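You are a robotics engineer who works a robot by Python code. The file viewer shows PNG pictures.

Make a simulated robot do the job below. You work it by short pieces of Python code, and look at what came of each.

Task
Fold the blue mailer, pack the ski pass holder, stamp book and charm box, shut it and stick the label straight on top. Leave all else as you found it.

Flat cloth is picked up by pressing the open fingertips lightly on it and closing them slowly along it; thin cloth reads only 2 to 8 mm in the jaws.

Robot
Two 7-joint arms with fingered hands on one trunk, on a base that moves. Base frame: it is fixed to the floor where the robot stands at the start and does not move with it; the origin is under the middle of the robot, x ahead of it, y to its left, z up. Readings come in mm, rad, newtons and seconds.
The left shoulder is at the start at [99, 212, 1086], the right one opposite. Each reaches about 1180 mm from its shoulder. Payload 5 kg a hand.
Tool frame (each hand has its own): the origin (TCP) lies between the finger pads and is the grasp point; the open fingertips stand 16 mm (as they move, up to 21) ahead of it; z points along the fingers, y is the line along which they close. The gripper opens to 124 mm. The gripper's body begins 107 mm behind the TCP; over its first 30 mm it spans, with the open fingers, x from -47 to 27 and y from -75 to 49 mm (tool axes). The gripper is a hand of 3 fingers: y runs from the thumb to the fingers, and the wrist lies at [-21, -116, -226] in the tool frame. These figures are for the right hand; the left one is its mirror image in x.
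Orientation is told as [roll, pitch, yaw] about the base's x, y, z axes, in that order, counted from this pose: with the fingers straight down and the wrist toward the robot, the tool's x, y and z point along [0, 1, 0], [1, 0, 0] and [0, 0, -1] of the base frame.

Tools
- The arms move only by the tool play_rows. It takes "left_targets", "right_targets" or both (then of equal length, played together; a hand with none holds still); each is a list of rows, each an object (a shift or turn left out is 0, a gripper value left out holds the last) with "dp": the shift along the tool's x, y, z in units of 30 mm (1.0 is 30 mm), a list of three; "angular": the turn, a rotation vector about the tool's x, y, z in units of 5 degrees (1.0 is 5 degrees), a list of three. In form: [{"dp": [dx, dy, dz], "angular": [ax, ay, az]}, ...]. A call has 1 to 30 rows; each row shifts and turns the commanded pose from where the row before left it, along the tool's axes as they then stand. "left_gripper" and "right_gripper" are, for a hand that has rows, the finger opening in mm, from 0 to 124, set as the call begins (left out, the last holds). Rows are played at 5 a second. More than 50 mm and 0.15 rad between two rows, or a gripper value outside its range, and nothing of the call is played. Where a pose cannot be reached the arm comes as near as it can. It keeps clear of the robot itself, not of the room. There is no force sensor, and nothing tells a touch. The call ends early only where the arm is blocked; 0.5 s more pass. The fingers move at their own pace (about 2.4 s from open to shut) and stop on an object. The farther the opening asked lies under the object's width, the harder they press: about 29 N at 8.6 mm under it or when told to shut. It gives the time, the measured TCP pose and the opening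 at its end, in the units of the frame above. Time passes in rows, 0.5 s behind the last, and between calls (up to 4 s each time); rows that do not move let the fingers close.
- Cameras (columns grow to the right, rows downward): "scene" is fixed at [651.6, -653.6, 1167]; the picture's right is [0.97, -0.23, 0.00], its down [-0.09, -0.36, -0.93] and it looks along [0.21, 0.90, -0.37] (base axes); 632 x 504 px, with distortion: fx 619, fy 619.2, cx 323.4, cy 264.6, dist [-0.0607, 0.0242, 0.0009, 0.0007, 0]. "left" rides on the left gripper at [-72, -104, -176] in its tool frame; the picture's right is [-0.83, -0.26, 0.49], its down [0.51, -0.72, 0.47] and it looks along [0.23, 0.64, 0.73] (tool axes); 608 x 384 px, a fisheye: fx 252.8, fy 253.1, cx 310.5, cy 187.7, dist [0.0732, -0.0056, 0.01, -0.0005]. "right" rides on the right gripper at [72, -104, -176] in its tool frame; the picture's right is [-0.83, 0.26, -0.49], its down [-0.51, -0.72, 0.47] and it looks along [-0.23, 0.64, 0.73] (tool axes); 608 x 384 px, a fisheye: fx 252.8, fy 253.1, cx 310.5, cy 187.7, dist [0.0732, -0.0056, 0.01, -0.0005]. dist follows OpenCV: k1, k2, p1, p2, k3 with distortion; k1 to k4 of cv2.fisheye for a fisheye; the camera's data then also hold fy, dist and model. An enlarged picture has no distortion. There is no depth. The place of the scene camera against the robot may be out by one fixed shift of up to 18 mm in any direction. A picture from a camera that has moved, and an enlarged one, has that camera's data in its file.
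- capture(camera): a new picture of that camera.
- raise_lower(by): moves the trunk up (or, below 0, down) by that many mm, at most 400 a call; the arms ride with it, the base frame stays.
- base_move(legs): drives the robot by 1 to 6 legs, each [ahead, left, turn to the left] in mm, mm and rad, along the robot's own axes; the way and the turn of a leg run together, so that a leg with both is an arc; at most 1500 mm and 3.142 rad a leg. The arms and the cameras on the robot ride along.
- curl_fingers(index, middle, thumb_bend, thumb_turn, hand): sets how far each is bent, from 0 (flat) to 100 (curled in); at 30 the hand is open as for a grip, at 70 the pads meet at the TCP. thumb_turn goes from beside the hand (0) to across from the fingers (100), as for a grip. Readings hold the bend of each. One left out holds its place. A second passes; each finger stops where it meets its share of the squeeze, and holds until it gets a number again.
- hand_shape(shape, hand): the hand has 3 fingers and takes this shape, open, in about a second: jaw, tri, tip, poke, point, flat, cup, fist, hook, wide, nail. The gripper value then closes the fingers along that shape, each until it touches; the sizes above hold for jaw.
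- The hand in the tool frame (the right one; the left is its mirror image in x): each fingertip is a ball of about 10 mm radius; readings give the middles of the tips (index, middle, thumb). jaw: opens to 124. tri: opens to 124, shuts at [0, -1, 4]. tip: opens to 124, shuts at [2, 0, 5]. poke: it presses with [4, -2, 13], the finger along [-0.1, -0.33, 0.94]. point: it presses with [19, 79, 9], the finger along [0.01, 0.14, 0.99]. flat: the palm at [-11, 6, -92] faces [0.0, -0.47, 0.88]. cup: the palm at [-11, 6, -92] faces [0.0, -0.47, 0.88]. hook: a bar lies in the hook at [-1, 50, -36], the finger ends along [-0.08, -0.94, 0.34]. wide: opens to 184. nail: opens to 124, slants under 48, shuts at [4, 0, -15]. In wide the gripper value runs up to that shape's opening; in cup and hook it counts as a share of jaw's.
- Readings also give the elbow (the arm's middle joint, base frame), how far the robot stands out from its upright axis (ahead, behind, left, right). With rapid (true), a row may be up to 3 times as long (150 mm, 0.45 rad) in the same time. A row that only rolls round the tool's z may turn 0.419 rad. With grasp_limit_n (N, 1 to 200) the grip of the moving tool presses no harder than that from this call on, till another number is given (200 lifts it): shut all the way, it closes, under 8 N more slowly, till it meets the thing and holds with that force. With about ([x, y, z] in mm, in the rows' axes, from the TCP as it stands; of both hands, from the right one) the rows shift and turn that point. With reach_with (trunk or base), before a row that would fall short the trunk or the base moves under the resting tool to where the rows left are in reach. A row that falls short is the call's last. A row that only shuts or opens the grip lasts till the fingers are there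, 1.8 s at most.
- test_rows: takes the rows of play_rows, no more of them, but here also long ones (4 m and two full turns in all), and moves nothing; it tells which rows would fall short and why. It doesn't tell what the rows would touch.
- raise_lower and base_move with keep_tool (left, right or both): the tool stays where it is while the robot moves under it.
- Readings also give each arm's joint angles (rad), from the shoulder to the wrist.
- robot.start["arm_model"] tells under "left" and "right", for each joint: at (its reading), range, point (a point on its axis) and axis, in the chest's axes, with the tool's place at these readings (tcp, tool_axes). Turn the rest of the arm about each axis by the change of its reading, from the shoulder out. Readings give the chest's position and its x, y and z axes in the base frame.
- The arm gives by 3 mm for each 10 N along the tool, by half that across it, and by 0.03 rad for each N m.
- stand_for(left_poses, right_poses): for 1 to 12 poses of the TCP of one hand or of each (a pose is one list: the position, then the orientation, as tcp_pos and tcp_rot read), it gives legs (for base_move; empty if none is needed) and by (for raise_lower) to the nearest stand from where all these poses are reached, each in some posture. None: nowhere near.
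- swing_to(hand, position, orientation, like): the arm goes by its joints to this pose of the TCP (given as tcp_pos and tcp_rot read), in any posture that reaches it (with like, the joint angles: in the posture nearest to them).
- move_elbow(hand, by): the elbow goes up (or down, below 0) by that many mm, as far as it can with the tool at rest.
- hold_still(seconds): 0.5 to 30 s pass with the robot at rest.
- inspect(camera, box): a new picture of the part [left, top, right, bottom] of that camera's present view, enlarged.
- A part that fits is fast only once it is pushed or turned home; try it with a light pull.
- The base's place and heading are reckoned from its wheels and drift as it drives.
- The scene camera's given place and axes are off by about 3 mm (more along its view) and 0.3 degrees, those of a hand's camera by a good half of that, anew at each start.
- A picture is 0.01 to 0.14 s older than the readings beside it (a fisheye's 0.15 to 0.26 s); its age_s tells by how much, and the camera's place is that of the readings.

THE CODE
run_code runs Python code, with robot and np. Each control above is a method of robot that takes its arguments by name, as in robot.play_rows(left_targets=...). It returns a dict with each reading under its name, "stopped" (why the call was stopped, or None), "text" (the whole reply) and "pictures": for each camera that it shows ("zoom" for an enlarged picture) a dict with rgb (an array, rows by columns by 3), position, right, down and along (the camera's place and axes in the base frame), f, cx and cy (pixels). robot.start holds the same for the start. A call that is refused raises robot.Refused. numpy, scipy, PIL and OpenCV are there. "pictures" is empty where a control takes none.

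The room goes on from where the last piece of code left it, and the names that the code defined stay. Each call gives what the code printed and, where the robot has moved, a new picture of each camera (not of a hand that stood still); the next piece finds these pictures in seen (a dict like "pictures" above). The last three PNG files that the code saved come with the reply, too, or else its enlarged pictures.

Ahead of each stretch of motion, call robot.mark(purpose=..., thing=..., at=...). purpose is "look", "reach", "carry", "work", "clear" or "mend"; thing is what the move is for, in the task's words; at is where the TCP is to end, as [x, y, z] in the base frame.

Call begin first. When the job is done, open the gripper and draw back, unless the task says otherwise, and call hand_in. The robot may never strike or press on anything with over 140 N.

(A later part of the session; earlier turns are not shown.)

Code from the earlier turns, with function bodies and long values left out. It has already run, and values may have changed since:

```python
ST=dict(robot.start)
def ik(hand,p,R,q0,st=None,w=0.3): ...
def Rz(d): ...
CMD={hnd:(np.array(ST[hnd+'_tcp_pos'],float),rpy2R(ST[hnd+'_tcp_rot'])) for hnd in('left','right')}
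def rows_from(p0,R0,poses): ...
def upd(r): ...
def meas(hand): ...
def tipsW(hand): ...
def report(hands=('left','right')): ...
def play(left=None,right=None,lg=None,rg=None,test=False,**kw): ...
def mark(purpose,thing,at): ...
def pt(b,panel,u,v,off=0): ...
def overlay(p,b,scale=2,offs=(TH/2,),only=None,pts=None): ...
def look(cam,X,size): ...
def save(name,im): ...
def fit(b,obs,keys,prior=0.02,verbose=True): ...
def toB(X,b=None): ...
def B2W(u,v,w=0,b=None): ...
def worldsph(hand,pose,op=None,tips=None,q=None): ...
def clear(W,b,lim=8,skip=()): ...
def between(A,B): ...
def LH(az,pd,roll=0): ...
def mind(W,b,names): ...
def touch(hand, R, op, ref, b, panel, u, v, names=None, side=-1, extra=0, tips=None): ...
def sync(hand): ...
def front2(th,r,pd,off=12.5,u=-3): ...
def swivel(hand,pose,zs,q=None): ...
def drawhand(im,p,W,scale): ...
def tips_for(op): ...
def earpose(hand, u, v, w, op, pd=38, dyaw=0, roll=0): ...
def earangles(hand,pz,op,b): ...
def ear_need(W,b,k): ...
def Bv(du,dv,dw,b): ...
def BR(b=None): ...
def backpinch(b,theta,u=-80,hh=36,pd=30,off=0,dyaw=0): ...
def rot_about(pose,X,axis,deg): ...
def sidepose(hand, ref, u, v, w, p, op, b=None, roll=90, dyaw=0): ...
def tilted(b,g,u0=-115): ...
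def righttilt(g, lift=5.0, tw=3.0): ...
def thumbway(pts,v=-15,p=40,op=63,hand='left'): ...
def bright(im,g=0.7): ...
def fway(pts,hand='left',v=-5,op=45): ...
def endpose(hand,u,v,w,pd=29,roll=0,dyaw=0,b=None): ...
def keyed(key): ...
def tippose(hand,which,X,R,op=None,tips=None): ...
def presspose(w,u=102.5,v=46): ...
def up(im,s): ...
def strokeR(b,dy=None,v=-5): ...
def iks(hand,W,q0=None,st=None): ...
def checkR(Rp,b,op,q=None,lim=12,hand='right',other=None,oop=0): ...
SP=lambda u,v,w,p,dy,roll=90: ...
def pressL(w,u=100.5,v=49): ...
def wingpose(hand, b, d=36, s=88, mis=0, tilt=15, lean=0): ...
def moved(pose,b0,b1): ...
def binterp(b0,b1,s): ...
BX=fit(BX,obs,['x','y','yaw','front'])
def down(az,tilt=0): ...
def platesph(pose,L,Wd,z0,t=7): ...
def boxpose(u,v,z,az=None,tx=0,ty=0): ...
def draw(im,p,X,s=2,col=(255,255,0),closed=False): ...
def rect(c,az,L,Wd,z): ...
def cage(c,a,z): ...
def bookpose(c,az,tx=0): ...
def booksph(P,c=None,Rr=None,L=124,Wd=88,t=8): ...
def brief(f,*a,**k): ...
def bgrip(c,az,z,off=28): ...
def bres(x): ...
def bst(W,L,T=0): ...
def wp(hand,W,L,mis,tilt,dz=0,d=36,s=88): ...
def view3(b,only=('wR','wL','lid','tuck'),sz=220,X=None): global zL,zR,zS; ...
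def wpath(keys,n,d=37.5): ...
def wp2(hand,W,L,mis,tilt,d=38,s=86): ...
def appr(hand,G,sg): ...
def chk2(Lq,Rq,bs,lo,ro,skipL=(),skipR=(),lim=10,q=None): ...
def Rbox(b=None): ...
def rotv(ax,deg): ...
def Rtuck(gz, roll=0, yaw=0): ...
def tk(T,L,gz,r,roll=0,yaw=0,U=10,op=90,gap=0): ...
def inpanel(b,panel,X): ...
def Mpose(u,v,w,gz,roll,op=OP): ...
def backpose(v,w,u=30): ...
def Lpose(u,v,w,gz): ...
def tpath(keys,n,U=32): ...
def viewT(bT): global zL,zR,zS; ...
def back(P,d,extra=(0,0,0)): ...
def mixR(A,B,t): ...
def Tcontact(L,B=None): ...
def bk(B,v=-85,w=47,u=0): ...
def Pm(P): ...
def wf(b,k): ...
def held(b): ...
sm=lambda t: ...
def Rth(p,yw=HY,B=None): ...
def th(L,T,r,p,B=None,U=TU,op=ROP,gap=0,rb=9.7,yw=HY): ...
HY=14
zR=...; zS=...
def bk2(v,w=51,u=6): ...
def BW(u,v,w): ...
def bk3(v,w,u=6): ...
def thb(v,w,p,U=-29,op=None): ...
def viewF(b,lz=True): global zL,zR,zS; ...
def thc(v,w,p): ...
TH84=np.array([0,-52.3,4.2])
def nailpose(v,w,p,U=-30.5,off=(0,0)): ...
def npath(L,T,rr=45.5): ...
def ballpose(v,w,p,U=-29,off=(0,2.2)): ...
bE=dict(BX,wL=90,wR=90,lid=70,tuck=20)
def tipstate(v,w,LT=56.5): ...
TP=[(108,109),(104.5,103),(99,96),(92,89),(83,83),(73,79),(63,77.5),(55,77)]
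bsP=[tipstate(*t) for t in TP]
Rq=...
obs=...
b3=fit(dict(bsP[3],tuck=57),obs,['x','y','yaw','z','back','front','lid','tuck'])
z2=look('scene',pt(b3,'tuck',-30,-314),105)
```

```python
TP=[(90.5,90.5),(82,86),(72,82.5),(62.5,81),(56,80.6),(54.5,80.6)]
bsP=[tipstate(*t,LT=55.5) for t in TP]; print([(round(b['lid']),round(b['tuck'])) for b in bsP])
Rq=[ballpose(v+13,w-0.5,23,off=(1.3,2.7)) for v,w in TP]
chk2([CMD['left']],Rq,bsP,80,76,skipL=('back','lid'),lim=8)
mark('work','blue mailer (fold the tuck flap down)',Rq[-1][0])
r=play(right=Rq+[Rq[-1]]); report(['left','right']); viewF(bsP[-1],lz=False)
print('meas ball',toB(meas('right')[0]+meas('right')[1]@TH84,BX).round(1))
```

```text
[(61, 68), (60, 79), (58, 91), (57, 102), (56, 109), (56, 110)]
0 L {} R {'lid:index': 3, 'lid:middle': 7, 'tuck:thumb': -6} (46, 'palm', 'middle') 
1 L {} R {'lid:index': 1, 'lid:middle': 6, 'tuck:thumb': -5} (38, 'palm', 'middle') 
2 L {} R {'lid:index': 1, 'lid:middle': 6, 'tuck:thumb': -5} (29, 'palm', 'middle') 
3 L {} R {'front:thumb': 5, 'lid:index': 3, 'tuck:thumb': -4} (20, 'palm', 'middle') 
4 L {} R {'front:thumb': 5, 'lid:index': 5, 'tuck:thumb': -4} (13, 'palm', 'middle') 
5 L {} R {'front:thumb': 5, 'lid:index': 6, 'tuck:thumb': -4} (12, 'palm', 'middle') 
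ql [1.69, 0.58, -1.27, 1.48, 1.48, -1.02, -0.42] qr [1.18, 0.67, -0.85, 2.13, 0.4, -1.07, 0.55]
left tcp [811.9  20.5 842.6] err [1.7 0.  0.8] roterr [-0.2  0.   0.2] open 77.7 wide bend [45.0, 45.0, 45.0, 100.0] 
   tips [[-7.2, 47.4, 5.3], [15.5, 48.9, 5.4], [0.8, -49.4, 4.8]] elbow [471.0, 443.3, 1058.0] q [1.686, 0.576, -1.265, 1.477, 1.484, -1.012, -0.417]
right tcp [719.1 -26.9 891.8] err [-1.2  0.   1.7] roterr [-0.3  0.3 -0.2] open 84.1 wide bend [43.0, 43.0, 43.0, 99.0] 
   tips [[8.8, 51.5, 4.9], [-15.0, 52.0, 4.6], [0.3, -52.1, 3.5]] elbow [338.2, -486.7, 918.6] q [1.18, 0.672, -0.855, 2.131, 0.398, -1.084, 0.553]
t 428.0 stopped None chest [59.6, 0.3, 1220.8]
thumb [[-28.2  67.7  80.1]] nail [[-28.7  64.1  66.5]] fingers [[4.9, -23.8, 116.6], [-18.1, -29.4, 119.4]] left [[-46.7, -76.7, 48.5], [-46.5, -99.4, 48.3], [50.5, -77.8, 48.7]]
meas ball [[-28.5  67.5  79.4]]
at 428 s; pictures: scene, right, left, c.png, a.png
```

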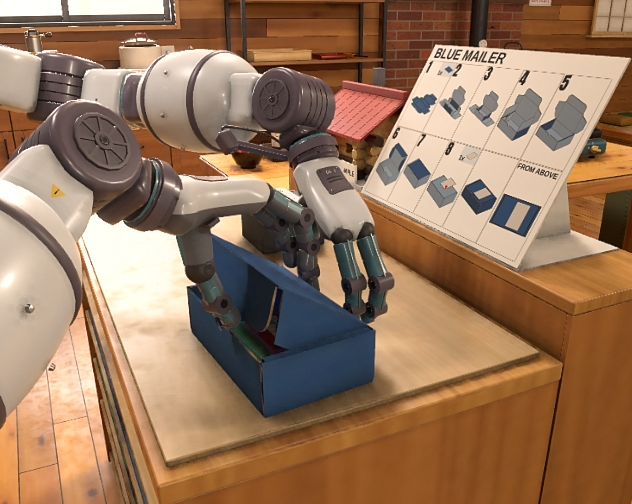

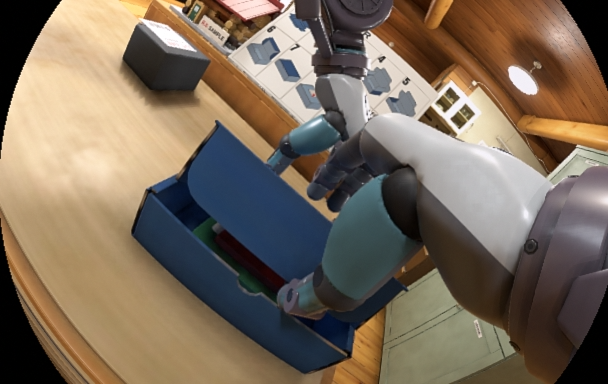

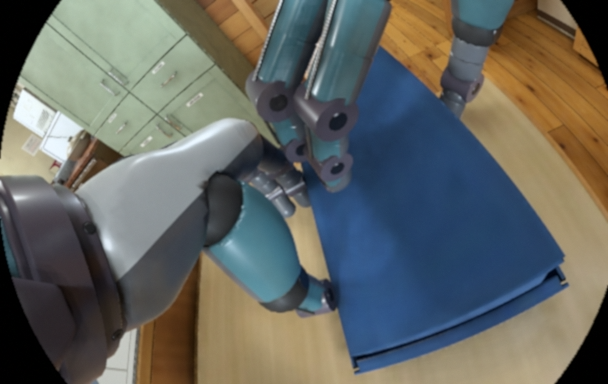

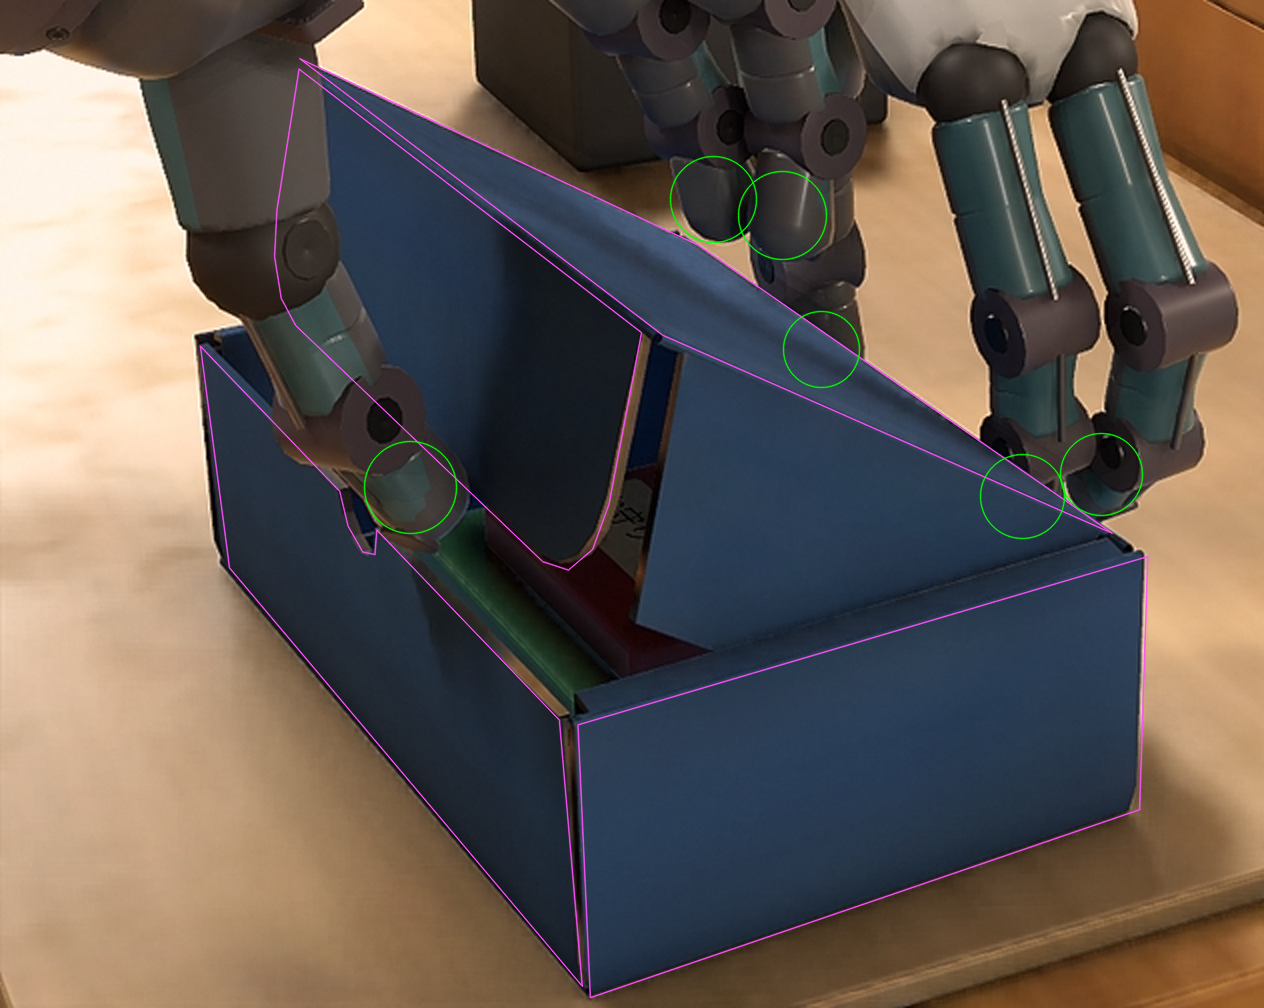

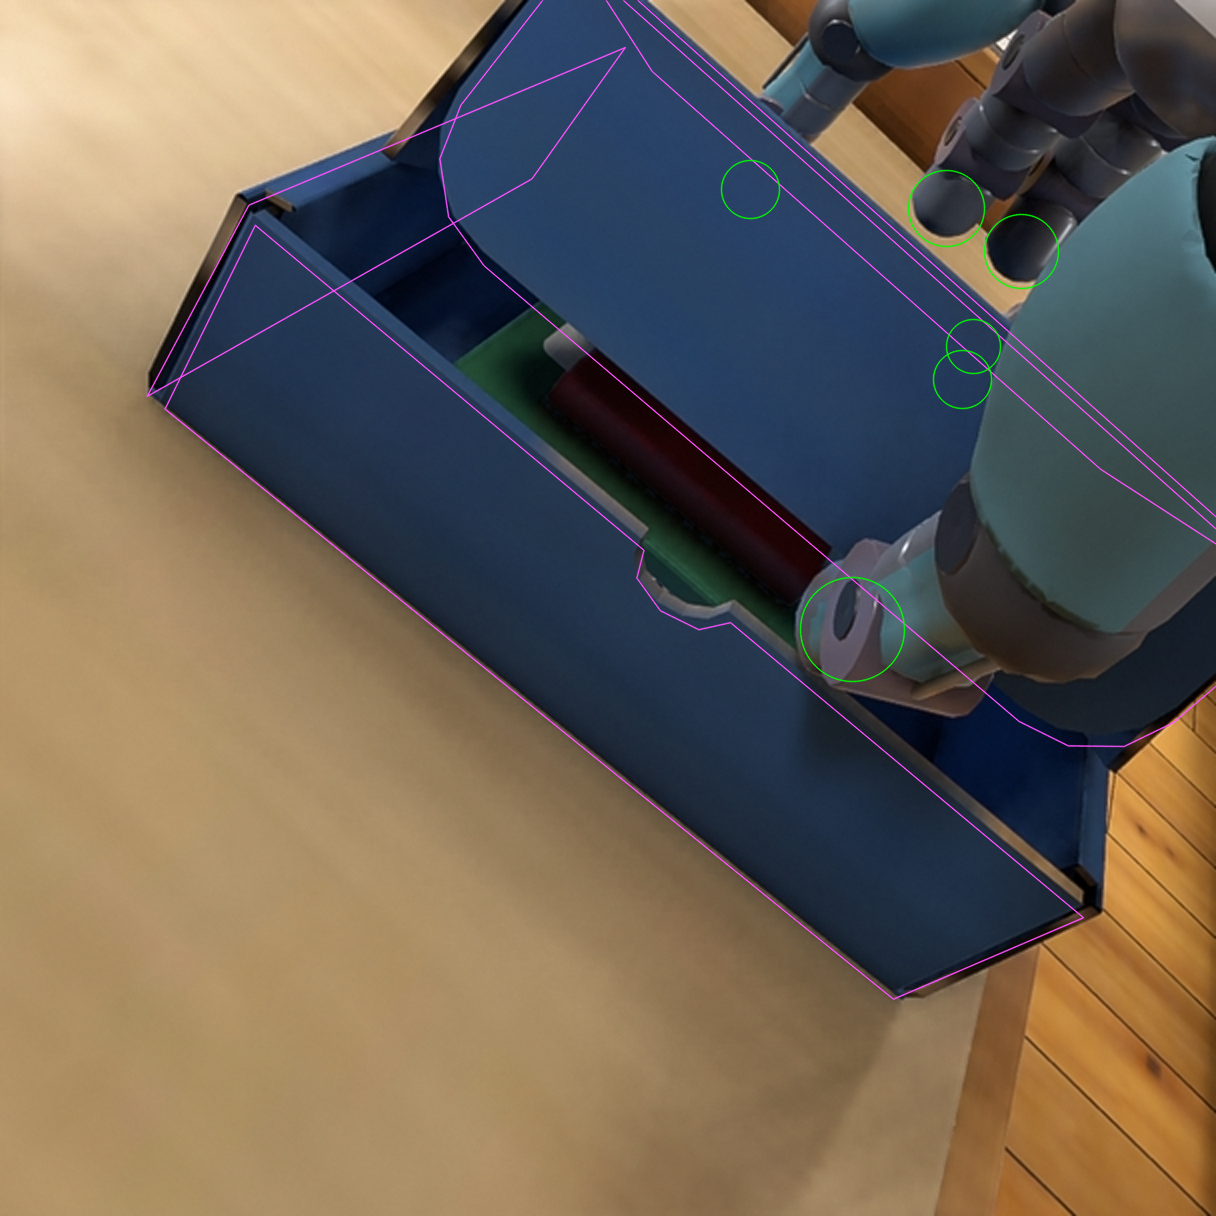

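```python
def THo(op): return np.array([0,-(op/2+10.3),4.2])
def bp(v,w,p,op,U=-29,off=(1.0,2.2)):
    R=Rth(p,HY); return (BW(U,v-off[0],w-off[1])-R@THo(op),R)
H=toB(pt(BX,'lid',0,-129),BX)[0,1:]
def capth(P,op,rad=13.4):
    out=[]
    for t in tips_for(op)[:2]:
        d=toB(P[0]+P[1]@t+[0,0,2.2],BX)[0,1:]-H; D=np.hypot(*d); out.append((np.degrees(np.arctan2(d[1],d[0])-np.arcsin(rad/D)),np.sqrt(D*D-rad*rad)))
    return min(out)
for op in (58,50):
  for v,w,p in ((70,80.5,44),(70,80.5,40),(70,80.5,35),(70,80.5,30),(70,80.5,25),(71,80.5,20),(78,80.5,16),(86,80,10),(92,80,4),(94,80,0),(94,78,-2)):
    P=bp(v,w,p,op); t_,s_=capth(P,op); b=dict(BX,wL=90,wR=90,lid=180-BX['back']-min(t_,34),tuck=100)
    A=worldsph('right',P,op); B_=worldsph('left',CMD['left'],80)
    print(op,(v,w,p),'theta %.1f s %.0f'%(t_,s_),between(A,B_),{k:x for k,x in clear(A,b,5).items()})
```

```text
58 (70, 80.5, 44) theta 32.5 s 106 (52, 'middle', 'palm') {'front:thumb': 3, 'lid:index': -1, 'tuck:thumb': -7}
58 (70, 80.5, 40) theta 31.7 s 101 (48, 'middle', 'palm') {'front:thumb': 3, 'lid:index': -1, 'tuck:thumb': -7}
58 (70, 80.5, 35) theta 30.3 s 94 (43, 'middle', 'palm') {'front:thumb': 3, 'lid:index': -1, 'tuck:thumb': -6}
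58 (70, 80.5, 30) theta 28.4 s 88 (39, 'middle', 'palm') {'front:thumb': 3, 'lid:index': -1, 'lid:middle': 5, 'tuck:thumb': -5}
58 (70, 80.5, 25) theta 25.9 s 82 (33, 'middle', 'palm') {'front:thumb': 3, 'lid:index': -1, 'lid:middle': 4, 'tuck:thumb': -4}
58 (71, 80.5, 20) theta 22.5 s 78 (28, 'middle', 'palm') {'front:thumb': 4, 'lid:index': -1, 'lid:middle': 4, 'tuck:thumb': -2}
58 (78, 80.5, 16) theta 17.8 s 80 (30, 'middle', 'palm') {'lid:index': -1, 'lid:middle': 3}
58 (86, 80, 10) theta 11.3 s 83 (33, 'middle', 'palm') {'lid:index': -1, 'lid:middle': 1}
58 (92, 80, 4) theta 5.7 s 85 (37, 'middle', 'palm') {'lid:index': -1, 'lid:middle': 0}
58 (94, 80, 0) theta 2.0 s 79 (38, 'middle', 'palm') {'lid:index': 0, 'lid:middle': -1}
58 (94, 78, -2) theta -1.5 s 79 (38, 'middle', 'palm') {'lid:index': 0, 'lid:middle': -1}
50 (70, 80.5, 44) theta 28.5 s 107 (58, 'middle', 'palm') {'front:thumb': 4, 'lid:index': -1, 'tuck:thumb': -6}
50 (70, 80.5, 40) theta 27.6 s 102 (54, 'middle', 'palm') {'front:thumb': 4, 'lid:index': -1, 'tuck:thumb': -5}
50 (70, 80.5, 35) theta 26.2 s 97 (50, 'middle', 'palm') {'front:thumb': 4, 'lid:index': -1, 'tuck:thumb': -5}
50 (70, 80.5, 30) theta 24.3 s 92 (45, 'middle', 'palm') {'front:thumb': 4, 'lid:index': -1, 'lid:middle': 5, 'tuck:thumb': -4}
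50 (70, 80.5, 25) theta 21.9 s 87 (39, 'middle', 'palm') {'front:thumb': 4, 'lid:index': -1, 'lid:middle': 4, 'tuck:thumb': -4}
50 (71, 80.5, 20) theta 18.9 s 83 (33, 'middle', 'palm') {'front:thumb': 4, 'lid:index': -1, 'lid:middle': 3, 'tuck:thumb': -2}
50 (78, 80.5, 16) theta 14.9 s 86 (36, 'middle', 'palm') {'lid:index': -1, 'lid:middle': 2, 'tuck:thumb': 5}
50 (86, 80, 10) theta 9.5 s 90 (39, 'middle', 'palm') {'lid:index': -1, 'lid:middle': 1}
50 (92, 80, 4) theta 4.8 s 93 (43, 'middle', 'palm') {'lid:index': -1, 'lid:middle': 0}
50 (94, 80, 0) theta 1.8 s 87 (44, 'middle', 'palm') {'lid:index': -1, 'lid:middle': -1}
50 (94, 78, -2) theta -1.2 s 87 (43, 'middle', 'palm') {'lid:index': 0, 'lid:middle': -1}
at 428 s; pictures: none, as the robot has not moved
```

```python
Rq=[ballpose(v,w,p,off=(1.0,2.0)) for v,w,p in ((69,80,27),(71.5,79.8,34),(72.5,79.6,39),(72.7,79.6,40.5))]
t=robot.test_rows(right_targets=rows_from(*CMD['right'],Rq))['text']; print(t[:40])
mark('work','blue mailer (fingers onto the lid, thumb keeps the tuck in)',Rq[-1][0])
r=play(right=Rq)
r=robot.curl_fingers(index=57,middle=57,hand='right'); upd(r); report(['left','right'])
bE=tipstate(59.5,83,LT=55.5); print(round(bE['lid'],1),round(bE['tuck'],1)); viewF(bE,lz=False)
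print([inpanel(bE,'lid',t)[0].round(1) for t in tipsW('right')[:2]])
```

```text
every row is in reach
right fingertips a
left tcp [808.9  19.3 841.3] err [-1.3 -1.2 -0.6] roterr [-0.1 -0.   0. ] open 80.6 wide bend [44.0, 44.0, 44.0, 99.0] 
   tips [[-7.7, 49.1, 4.8], [15.5, 48.9, 5.4], [-0.5, -50.2, 4.1]] elbow [469.6, 438.3, 1059.3] q [1.686, 0.576, -1.265, 1.478, 1.484, -1.012, -0.419]
right tcp [707.2 -30.2 904.7] err [0.9 1.2 1.9] roterr [-0.1  0.  -0.1] open 68.8 fingers bend [57.0, 56.0, 45.0, 99.0] 
   tips [[8.0, 30.2, 3.1], [-14.9, 31.2, 5.3], [0.7, -52.8, 3.1]] elbow [271.9, -500.1, 879.7] q [0.979, 0.703, -0.789, 2.213, 0.028, -0.82, 0.653]
t 431.0 stopped None chest [59.7, 0.3, 1220.6]
55.7 104.7
thumb [[-27.6  71.7  80. ]] nail [[-28.1  64.1  68.1]] fingers [[-0.4, 11.8, 131.1], [-22.4, 5.4, 133.7]] left [[-48.6, -73.0, 47.6], [-46.8, -96.1, 47.0], [51.0, -73.4, 48.1]]
[array([  -0.4, -231.4,  -12.9]), array([ -22.4, -227.6,  -18.6])]
at 431 s; pictures: scene, right, c.png, a.png
```

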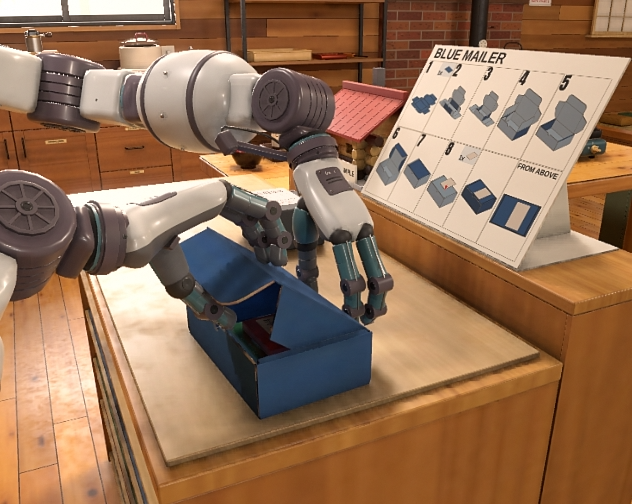

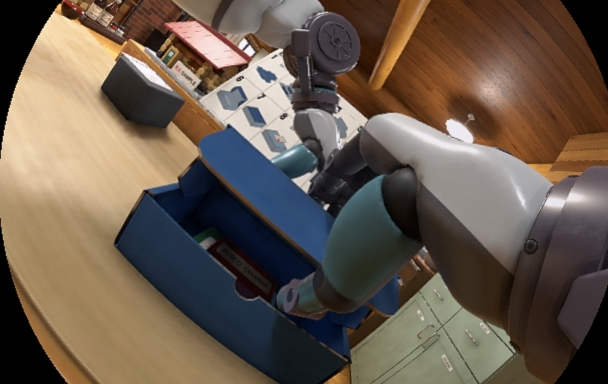

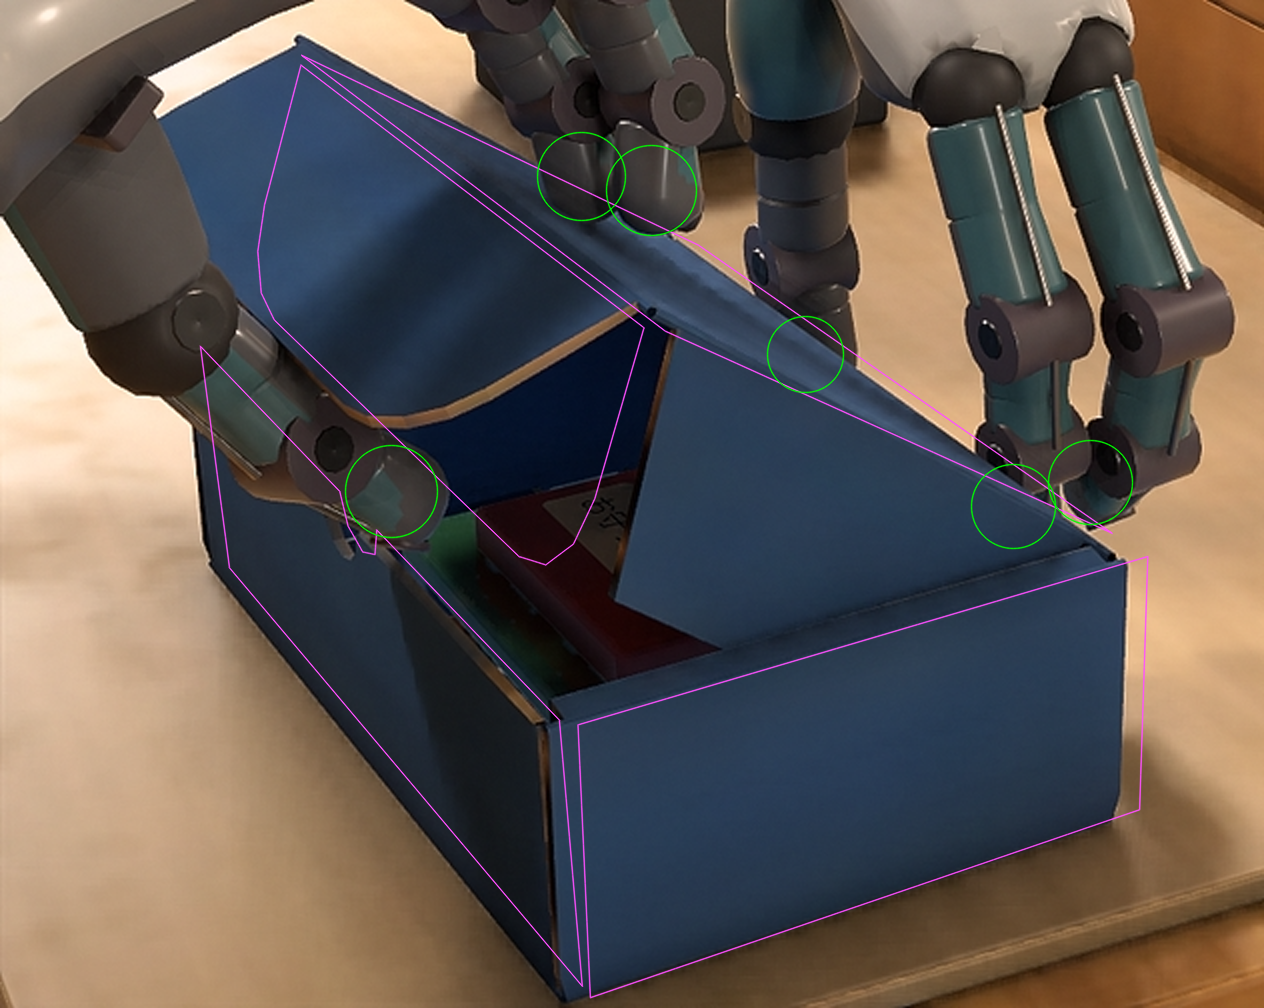

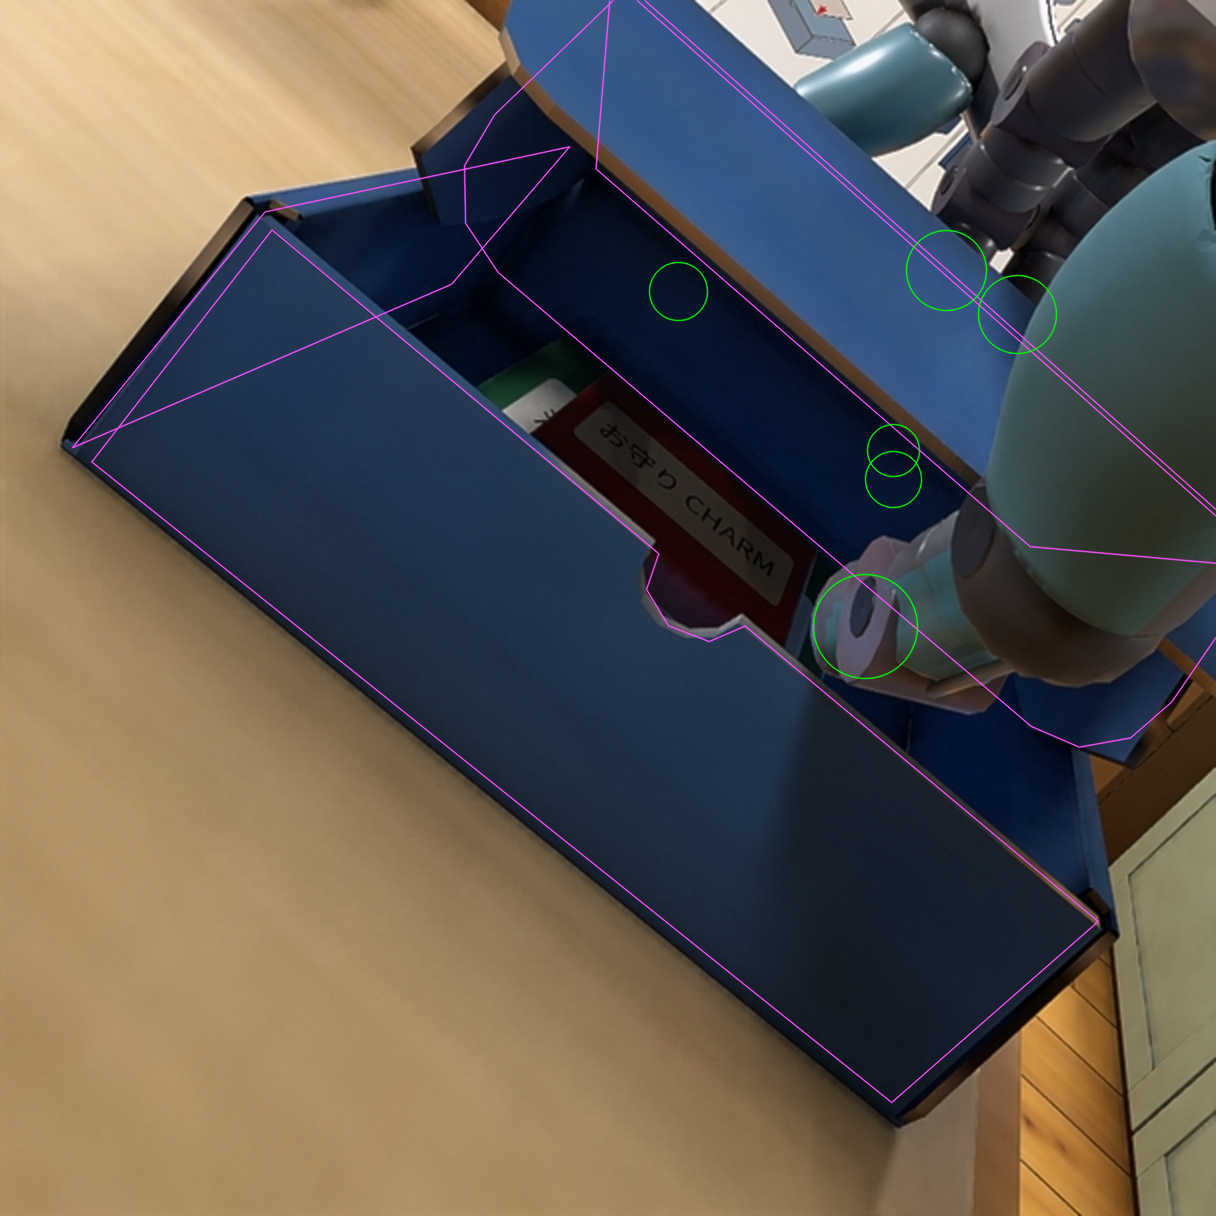

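```python
obs=[(zS,'lid',-97.5,-258,0,(651,311)),(zS,'lid',97.5,-258,-1,(298,37)),(zS,'oR',-171.5,-67.7,-1,(1127,563)),(zS,'oR',-108,-67.7,-1,(1115,816)),(zS,'oR',-171.5,67.7,-1,(555,724)),(zS,'front',-105,129,0,(542,722)),(zS,'tuck',-81.5,-311.5,-1,(372,417)),(zS,'oR',-108,67.7,-1,(565,1000)),(zS,'front',105,66,-1,(210,565)),
(zR,'oL',171.5,67.7,-1,(248,197)),(zR,'front',105,129,0,(258,213)),(zR,'tuck',81.5,-311.5,-1,(515,50)),(zR,'tuck',70.5,-314.5,-1,(556,103)),(zR,'front',105,66,-1,(75,455)),(zR,'front',-105,129,0,(1103,925)),(zR,'front',-105,66,-1,(897,1122))]
b3=fit(dict(bE,tuck=53),obs,['x','y','yaw','z','back','front','lid','tuck'])
BX.update(x=b3['x'],y=b3['y'],yaw=b3['yaw'],back=b3['back'],front=b3['front']); Uv=Rz(BX['yaw'])[:,0]; Vv=Rz(BX['yaw'])[:,1]
for nm,X in (('hinge',pt(b3,'lid',0,-129)),('crease',pt(b3,'lid',-30,-258)),('tip',pt(b3,'tuck',-30,-314.5,-1.4)),('walltop',pt(b3,'front',-30,129)),('right',tipsW('right')),('left',tipsW('left'))): print(nm,toB(X,BX).round(1).tolist())
TIPS=np.array([[8.3,30,4.6],[-15.3,31,5.0],TH84]); TC=TH84+np.array([0,4.1,1.8])
def cpose(v,w,p,U=-29,off=(0,1.8)):
    R=Rth(p,HY); return (BW(U,v-off[0],w-off[1])-R@TC,R)
print('C now',toB(meas('right')[0]+meas('right')[1]@TC,BX).round(1))
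def chkR(Rq,bs,lim=8):
    B_=worldsph('left',CMD['left'],80); q=np.array(ST['right_joint angles'])
    for i,P in enumerate(Rq):
        b=bs[min(i,len(bs)-1)]; q,e=ik('right',*P,q); Pq=(P[0]+[0,0,1.8],P[1]); A=worldsph('right',Pq,tips=TIPS,q=q)
        print(i,clear(A,b,lim),between(A,B_),'cap',[round(float(-inpanel(b,'lid',Pq[0]+Pq[1]@t)[0][2]),1) for t in TIPS[:2]],'s',round(float(-129-inpanel(b,'lid',Pq[0]+Pq[1]@TIPS[0])[0][1])),'q4 %.2f'%q[3],'ERR' if e>1 else '')
Rq=[cpose(*k) for k in ((78,87,41),(93,98,40),(107,109,39),(115,119,38),(114,126,37))]
chkR(Rq,[dict(b3,z=BX['z'])])
```

```text
{'x': 730.9, 'y': -5.8, 'yaw': 107.2, 'z': 791.8, 'back': 89.1, 'front': 88.7, 'lid': 54.9, 'tuck': 52.6} res [0.6 0.5 1.4 1.5 1.2 1.4 1.8 0.8 0.7 1.4 1.8 0.5 0.5 1.1 0.6 1.5]
hinge [[0.0, -67.0, 64.4]]
crease [[-30.0, 37.4, 140.2]]
tip [[-30.0, 91.9, 125.4]]
walltop [[-30.0, 67.5, 64.4]]
right [[-1.1, 7.2, 131.1], [-23.0, 0.6, 133.7], [-28.7, 66.9, 80.0]]
left [[-48.6, -78.0, 47.6], [-46.7, -101.1, 47.0], [50.9, -77.6, 48.1]]
C now [[-28.3  61.5  80.8]]
0 {'lid:index': -5, 'lid:middle': 1, 'tuck:index': 2, 'tuck:middle': 7, 'tuck:thumb': -9} (62, 'middle', 'palm') cap [6.5, 12.9] s 116 q4 2.25 
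1 {'lid:index': -4, 'lid:middle': 1, 'tuck:index': -4, 'tuck:middle': 1, 'tuck:thumb': 0} (76, 'middle', 'palm') cap [6.3, 12.7] s 134 q4 2.30 
2 {} (89, 'middle', 'palm') cap [6.7, 13.1] s 150 q4 2.34 
3 {} (95, 'index', 'cam') cap [9.8, 16.1] s 161 q4 2.36 
4 {} (92, 'index', 'cam') cap [15.7, 22.0] s 163 q4 2.36
at 431 s; pictures: none, as the robot has not moved
```

```python
Rq=[cpose(*k) for k in ((69,84,45),(84,92,48.5),(100,104,46),(112,118,41),(113,127,38))]
chkR(Rq,[dict(b3,z=BX['z'])])
print(robot.test_rows(right_targets=rows_from(*CMD['right'],Rq))['text'][:60])
chkR([CMD['right']],[dict(b3,z=BX['z'])])
```

```text
0 {'front:thumb': 8, 'lid:index': -2, 'lid:middle': 4, 'tuck:index': 7, 'tuck:thumb': -10} (58, 'middle', 'palm') cap [10.3, 16.8] s 112 q4 2.23 
1 {'lid:index': -2, 'lid:middle': 3, 'tuck:index': -2, 'tuck:middle': 3, 'tuck:thumb': -2} (78, 'middle', 'palm') cap [8.4, 15.0] s 134 q4 2.28 
2 {'tuck:thumb': 6} (91, 'middle', 'palm') cap [8.4, 15.0] s 150 q4 2.33 
3 {} (96, 'index', 'cam') cap [11.6, 18.0] s 162 q4 2.36 
4 {} (92, 'index', 'cam') cap [17.4, 23.7] s 164 q4 2.37 
every row is in reach
right fingertips at the last pose, as 
0 {'front:thumb': 4, 'lid:index': -2, 'lid:middle': 4, 'tuck:thumb': -9} (46, 'middle', 'palm') cap [10.1, 16.6] s 100 q4 2.21
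at 431 s; pictures: scene
```

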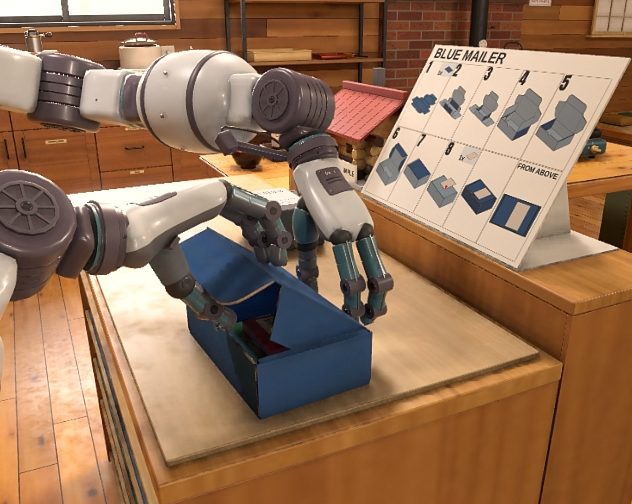

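```python
Rq=[cpose(*k) for k in ((67,84,45),(81,94,51),(98,106,48.5),(111,118,42),(112,126,38),(112,126,38))]
chkR(Rq[:3],[dict(b3,z=BX['z'])])
mark('mend','blue mailer (thumb back to the end of the tuck flap)',Rq[-1][0])
r=play(right=Rq); report(['left','right'])
def viewG(b):
    global zS,zR
    pts=np.vstack([tipsW('right')[:2],meas('right')[0]+meas('right')[1]@TC,tipsW('left')])
    print('C',toB(pts[2],BX).round(1),'fingers',toB(pts[:2],BX).round(1).tolist(),'left',toB(pts[3:],BX).round(1).tolist())
    zS=look('scene',B2W(-20,15,72),250); save('c.png',overlay(zS,b,only=('lid','tuck','front','oR'),offs=(-1.4,),pts=pts))
    zR=look('right',B2W(10,60,85),260); save('a.png',overlay(zR,b,only=('lid','tuck','front','oL'),offs=(-1.4,),pts=pts[:3]))
viewG(b3)
```

```text
0 {'front:thumb': 7, 'lid:index': -1, 'lid:middle': 6, 'tuck:thumb': -10} (56, 'middle', 'palm') cap [11.4, 18.0] s 111 q4 2.23 
1 {'lid:index': 2, 'lid:middle': 7, 'tuck:index': 2, 'tuck:middle': 7, 'tuck:thumb': -5} (78, 'middle', 'palm') cap [12.0, 18.6] s 135 q4 2.27 
2 {'tuck:thumb': 4} (92, 'middle', 'palm') cap [11.5, 18.1] s 153 q4 2.32 
left tcp [809.9  20.7 839.7] err [-0.3  0.2 -2.1] roterr [-0.1  0.   0. ] open 80.6 wide bend [44.0, 44.0, 44.0, 99.0] 
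   tips [[-7.7, 49.1, 4.8], [15.5, 48.9, 5.4], [-0.5, -50.2, 4.1]] elbow [469.6, 438.3, 1059.3] q [1.686, 0.576, -1.267, 1.477, 1.484, -1.012, -0.419]
right tcp [661.6 -44.9 947.5] err [0.9 0.7 0.8] roterr [-0.1 -0.3 -0. ] open 69.8 fingers bend [56.0, 56.0, 45.0, 99.0] 
   tips [[7.9, 31.7, 5.1], [-14.9, 31.2, 5.3], [0.7, -52.8, 3.1]] elbow [264.8, -521.5, 902.3] q [0.997, 0.763, -0.763, 2.363, 0.113, -0.97, 0.654]
t 432.5 stopped None chest [59.9, 0.4, 1220.7]
C [[-28.7 110.8 124.9]] fingers [[-1.6, 52.0, 172.3], [-23.8, 47.9, 175.3]] left [[-47.6, -79.3, 46.0], [-45.6, -102.4, 45.4], [52.0, -78.9, 46.5]]
at 433 s; pictures: scene, right, c.png, a.png
```

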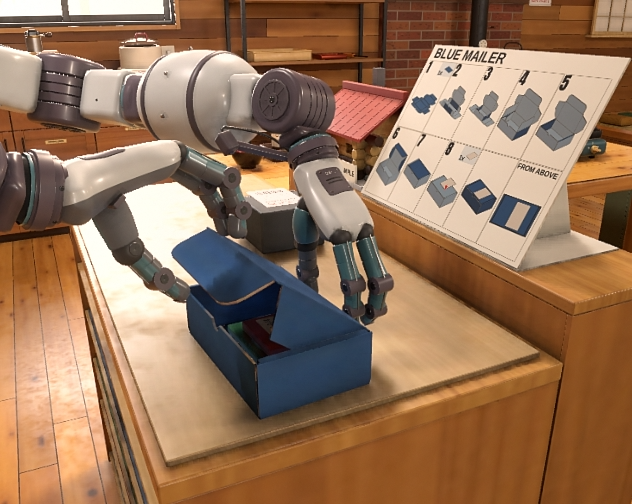

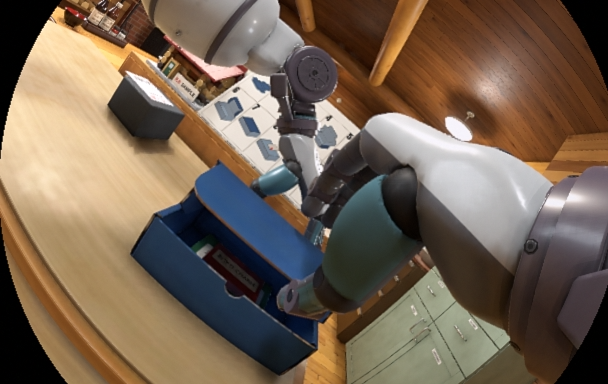

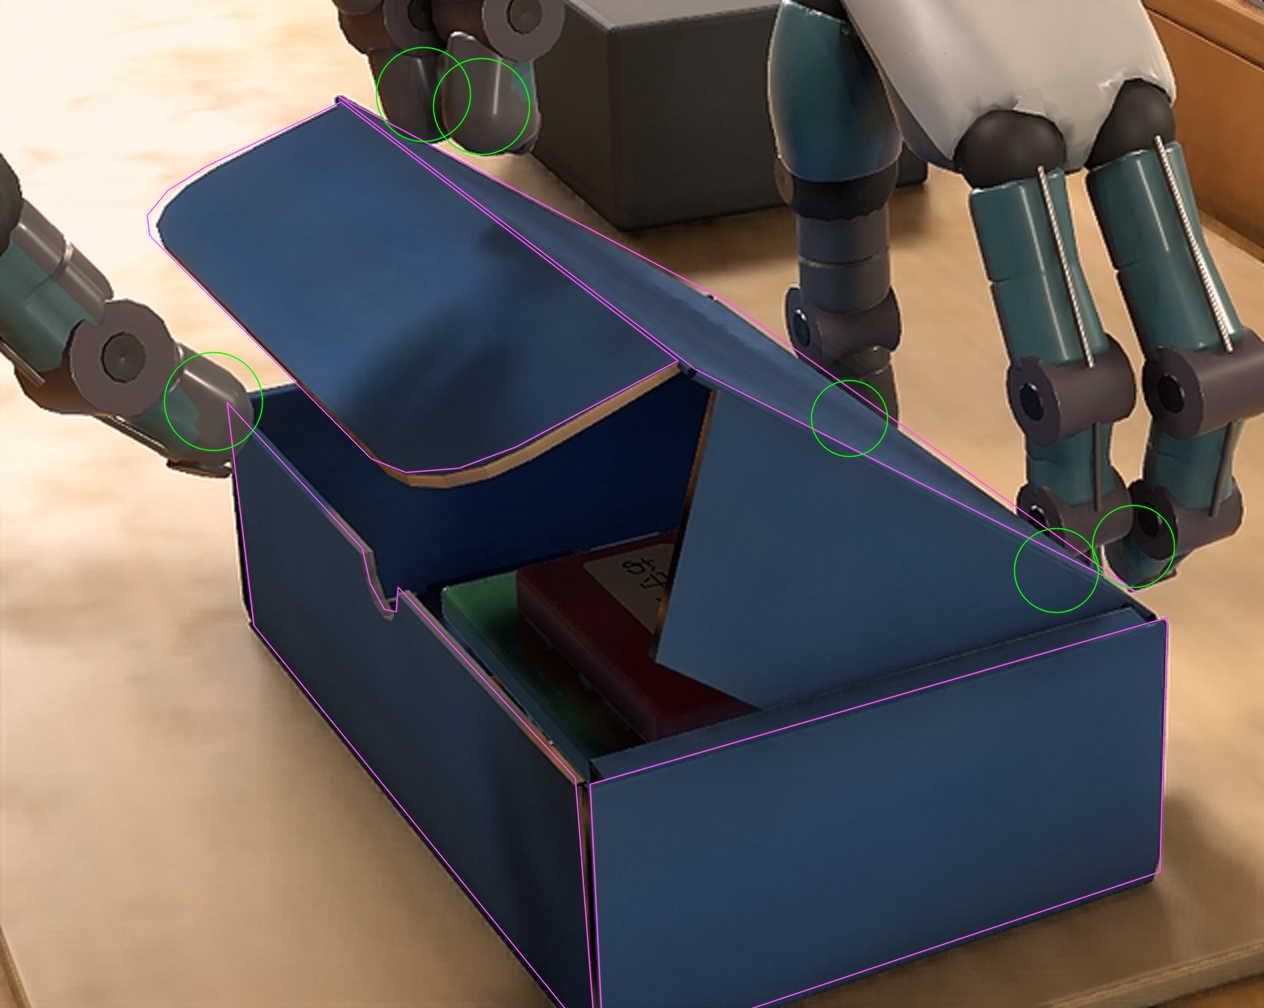

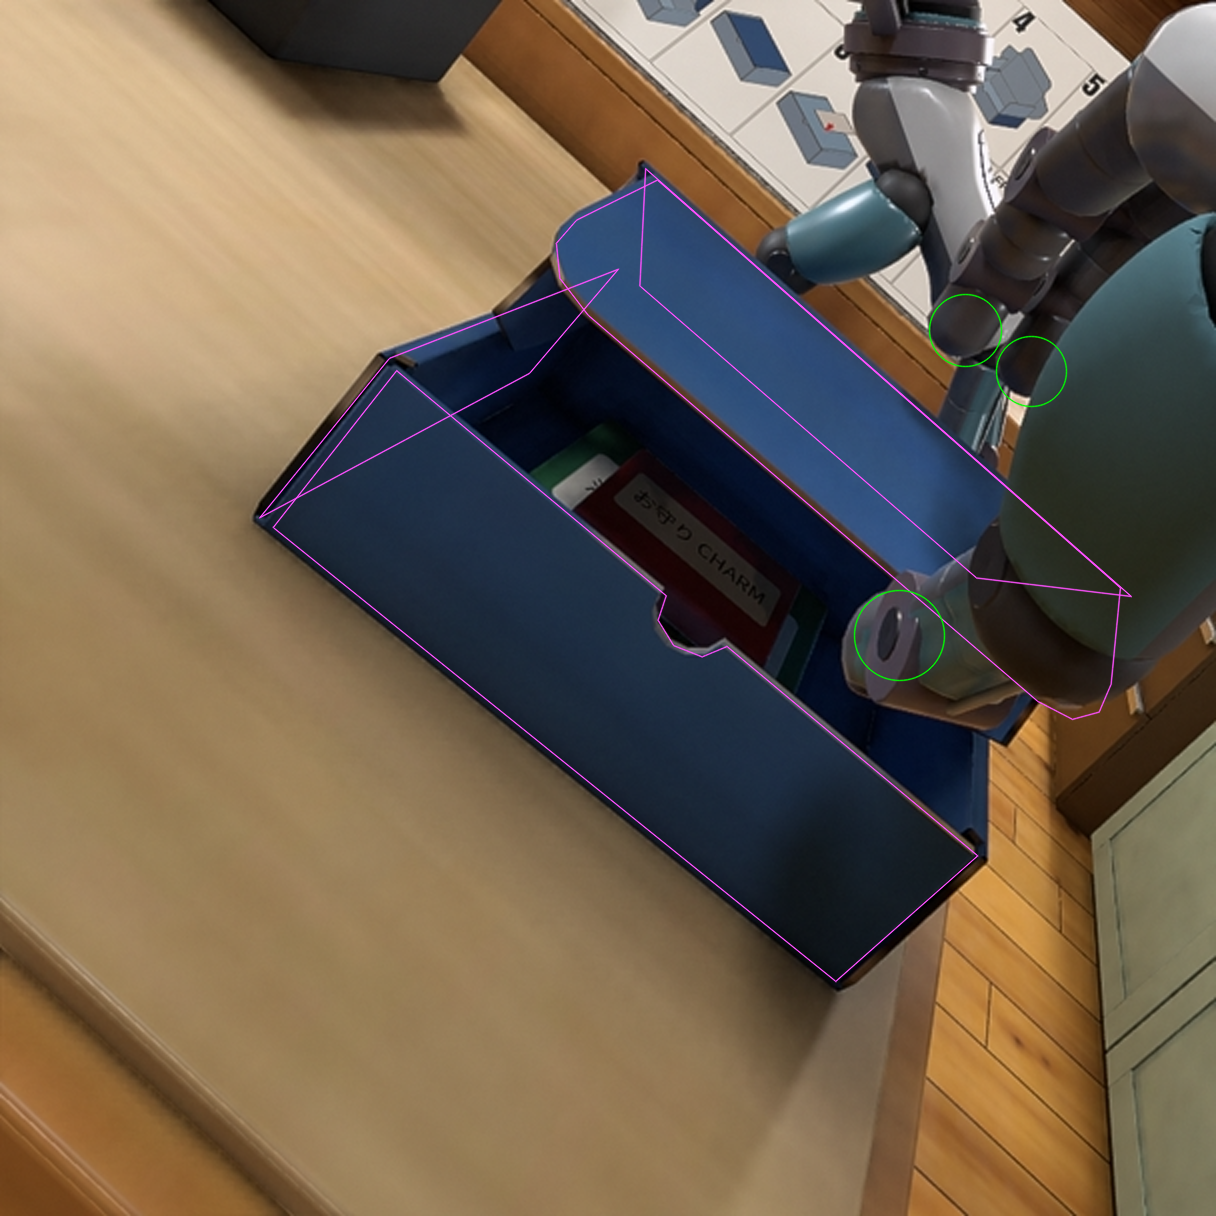

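```python
Cw=meas('right')[0]+meas('right')[1]@TC
z2=look('scene',Cw-8*Vv,80); save('a.png',overlay(z2,b3,only=('tuck',),offs=(-1.4,),pts=[Cw]))
def st(thq,T): return dict(BX,wL=90,wR=90,lid=180-BX['back']-thq,tuck=T)
def corner(b,r=55.5): return toB(pt(b,'tuck',0,-258-r,-1.4),BX)[0,1:]
SS=[(36,53,0),(35,60,1),(33.7,70,2.5),(32.5,81,3.5),(31.7,92,5),(31.2,101,5.5),(31,104,6)]
for a,T,o in SS: print(a,T,corner(st(a,T)).round(1))
Rq=[cpose(*(corner(st(a,T))+[8.7,3.2]),37) for a,T,o in SS]; chkR(Rq,[st(a,T) for a,T,o in SS],lim=4)
K2=[(70,80.3,31),(70,80.3,25),(70.5,80.3,19),(71,80.3,14),(80,80.3,9),(88,80,4),(90,78,0),(90,76,-2)]
H=toB(pt(BX,'lid',0,-129),BX)[0,1:]
def capC(P,rad=12.5):
    o=[]
    for t in TIPS[:2]:
        d=toB(P[0]+P[1]@t+[0,0,1.8],BX)[0,1:]-H; D=np.hypot(*d); o.append(np.degrees(np.arctan2(d[1],d[0])-np.arcsin(rad/D)))
    return min(o)
Rq=[cpose(*k) for k in K2]; print([round(capC(P),1) for P in Rq]); chkR(Rq,[st(capC(P),98) for P in Rq],lim=-20)
```

```text
36 53 [ 90.9 123.9]
35 60 [ 89.6 114.8]
33.7 70 [ 85.9 102.8]
32.5 81 [79.6 91.7]
31.7 92 [71.5 83.3]
31.2 101 [63.8 78.2]
31 104 [61.1 76.8]
0 {'tuck:thumb': -1} (80, 'middle', 'palm') cap [25.0, 31.3] s 152 q4 2.33 
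1 {'tuck:thumb': 0} (78, 'middle', 'palm') cap [21.0, 27.2] s 145 q4 2.32 
2 {'tuck:thumb': 0} (74, 'middle', 'palm') cap [16.3, 22.5] s 135 q4 2.30 
3 {'lid:index': 1, 'tuck:index': 2, 'tuck:thumb': 1} (67, 'middle', 'palm') cap [13.1, 19.2] s 124 q4 2.28 
4 {'lid:index': 0, 'tuck:thumb': 2} (59, 'middle', 'palm') cap [12.0, 18.0] s 112 q4 2.25 
5 {'lid:index': 1, 'tuck:thumb': 2} (52, 'middle', 'palm') cap [12.6, 18.6] s 103 q4 2.23 
6 {'lid:index': 1, 'tuck:thumb': 2} (50, 'middle', 'palm') cap [13.1, 19.1] s 100 q4 2.22 
[np.float64(29.6), np.float64(26.9), np.float64(23.1), np.float64(19.3), np.float64(13.2), np.float64(7.7), np.float64(2.6), np.float64(-1.0)]
0 {} (44, 'middle', 'palm') cap [12.5, 18.1] s 93 q4 2.20 
1 {} (36, 'middle', 'palm') cap [12.5, 17.5] s 86 q4 2.17 
2 {} (28, 'middle', 'palm') cap [12.5, 16.7] s 79 q4 2.14 
3 {} (23, 'middle', 'palm') cap [12.5, 15.8] s 75 q4 2.10 
4 {} (28, 'middle', 'palm') cap [12.5, 14.7] s 79 q4 2.08 
5 {} (34, 'middle', 'palm') cap [12.5, 13.5] s 84 q4 2.06 
6 {} (35, 'middle', 'palm') cap [12.6, 12.5] s 84 q4 2.02 
7 {} (35, 'middle', 'palm') cap [13.2, 12.5] s 83 q4 2.00
at 433 s; pictures: a.png
```

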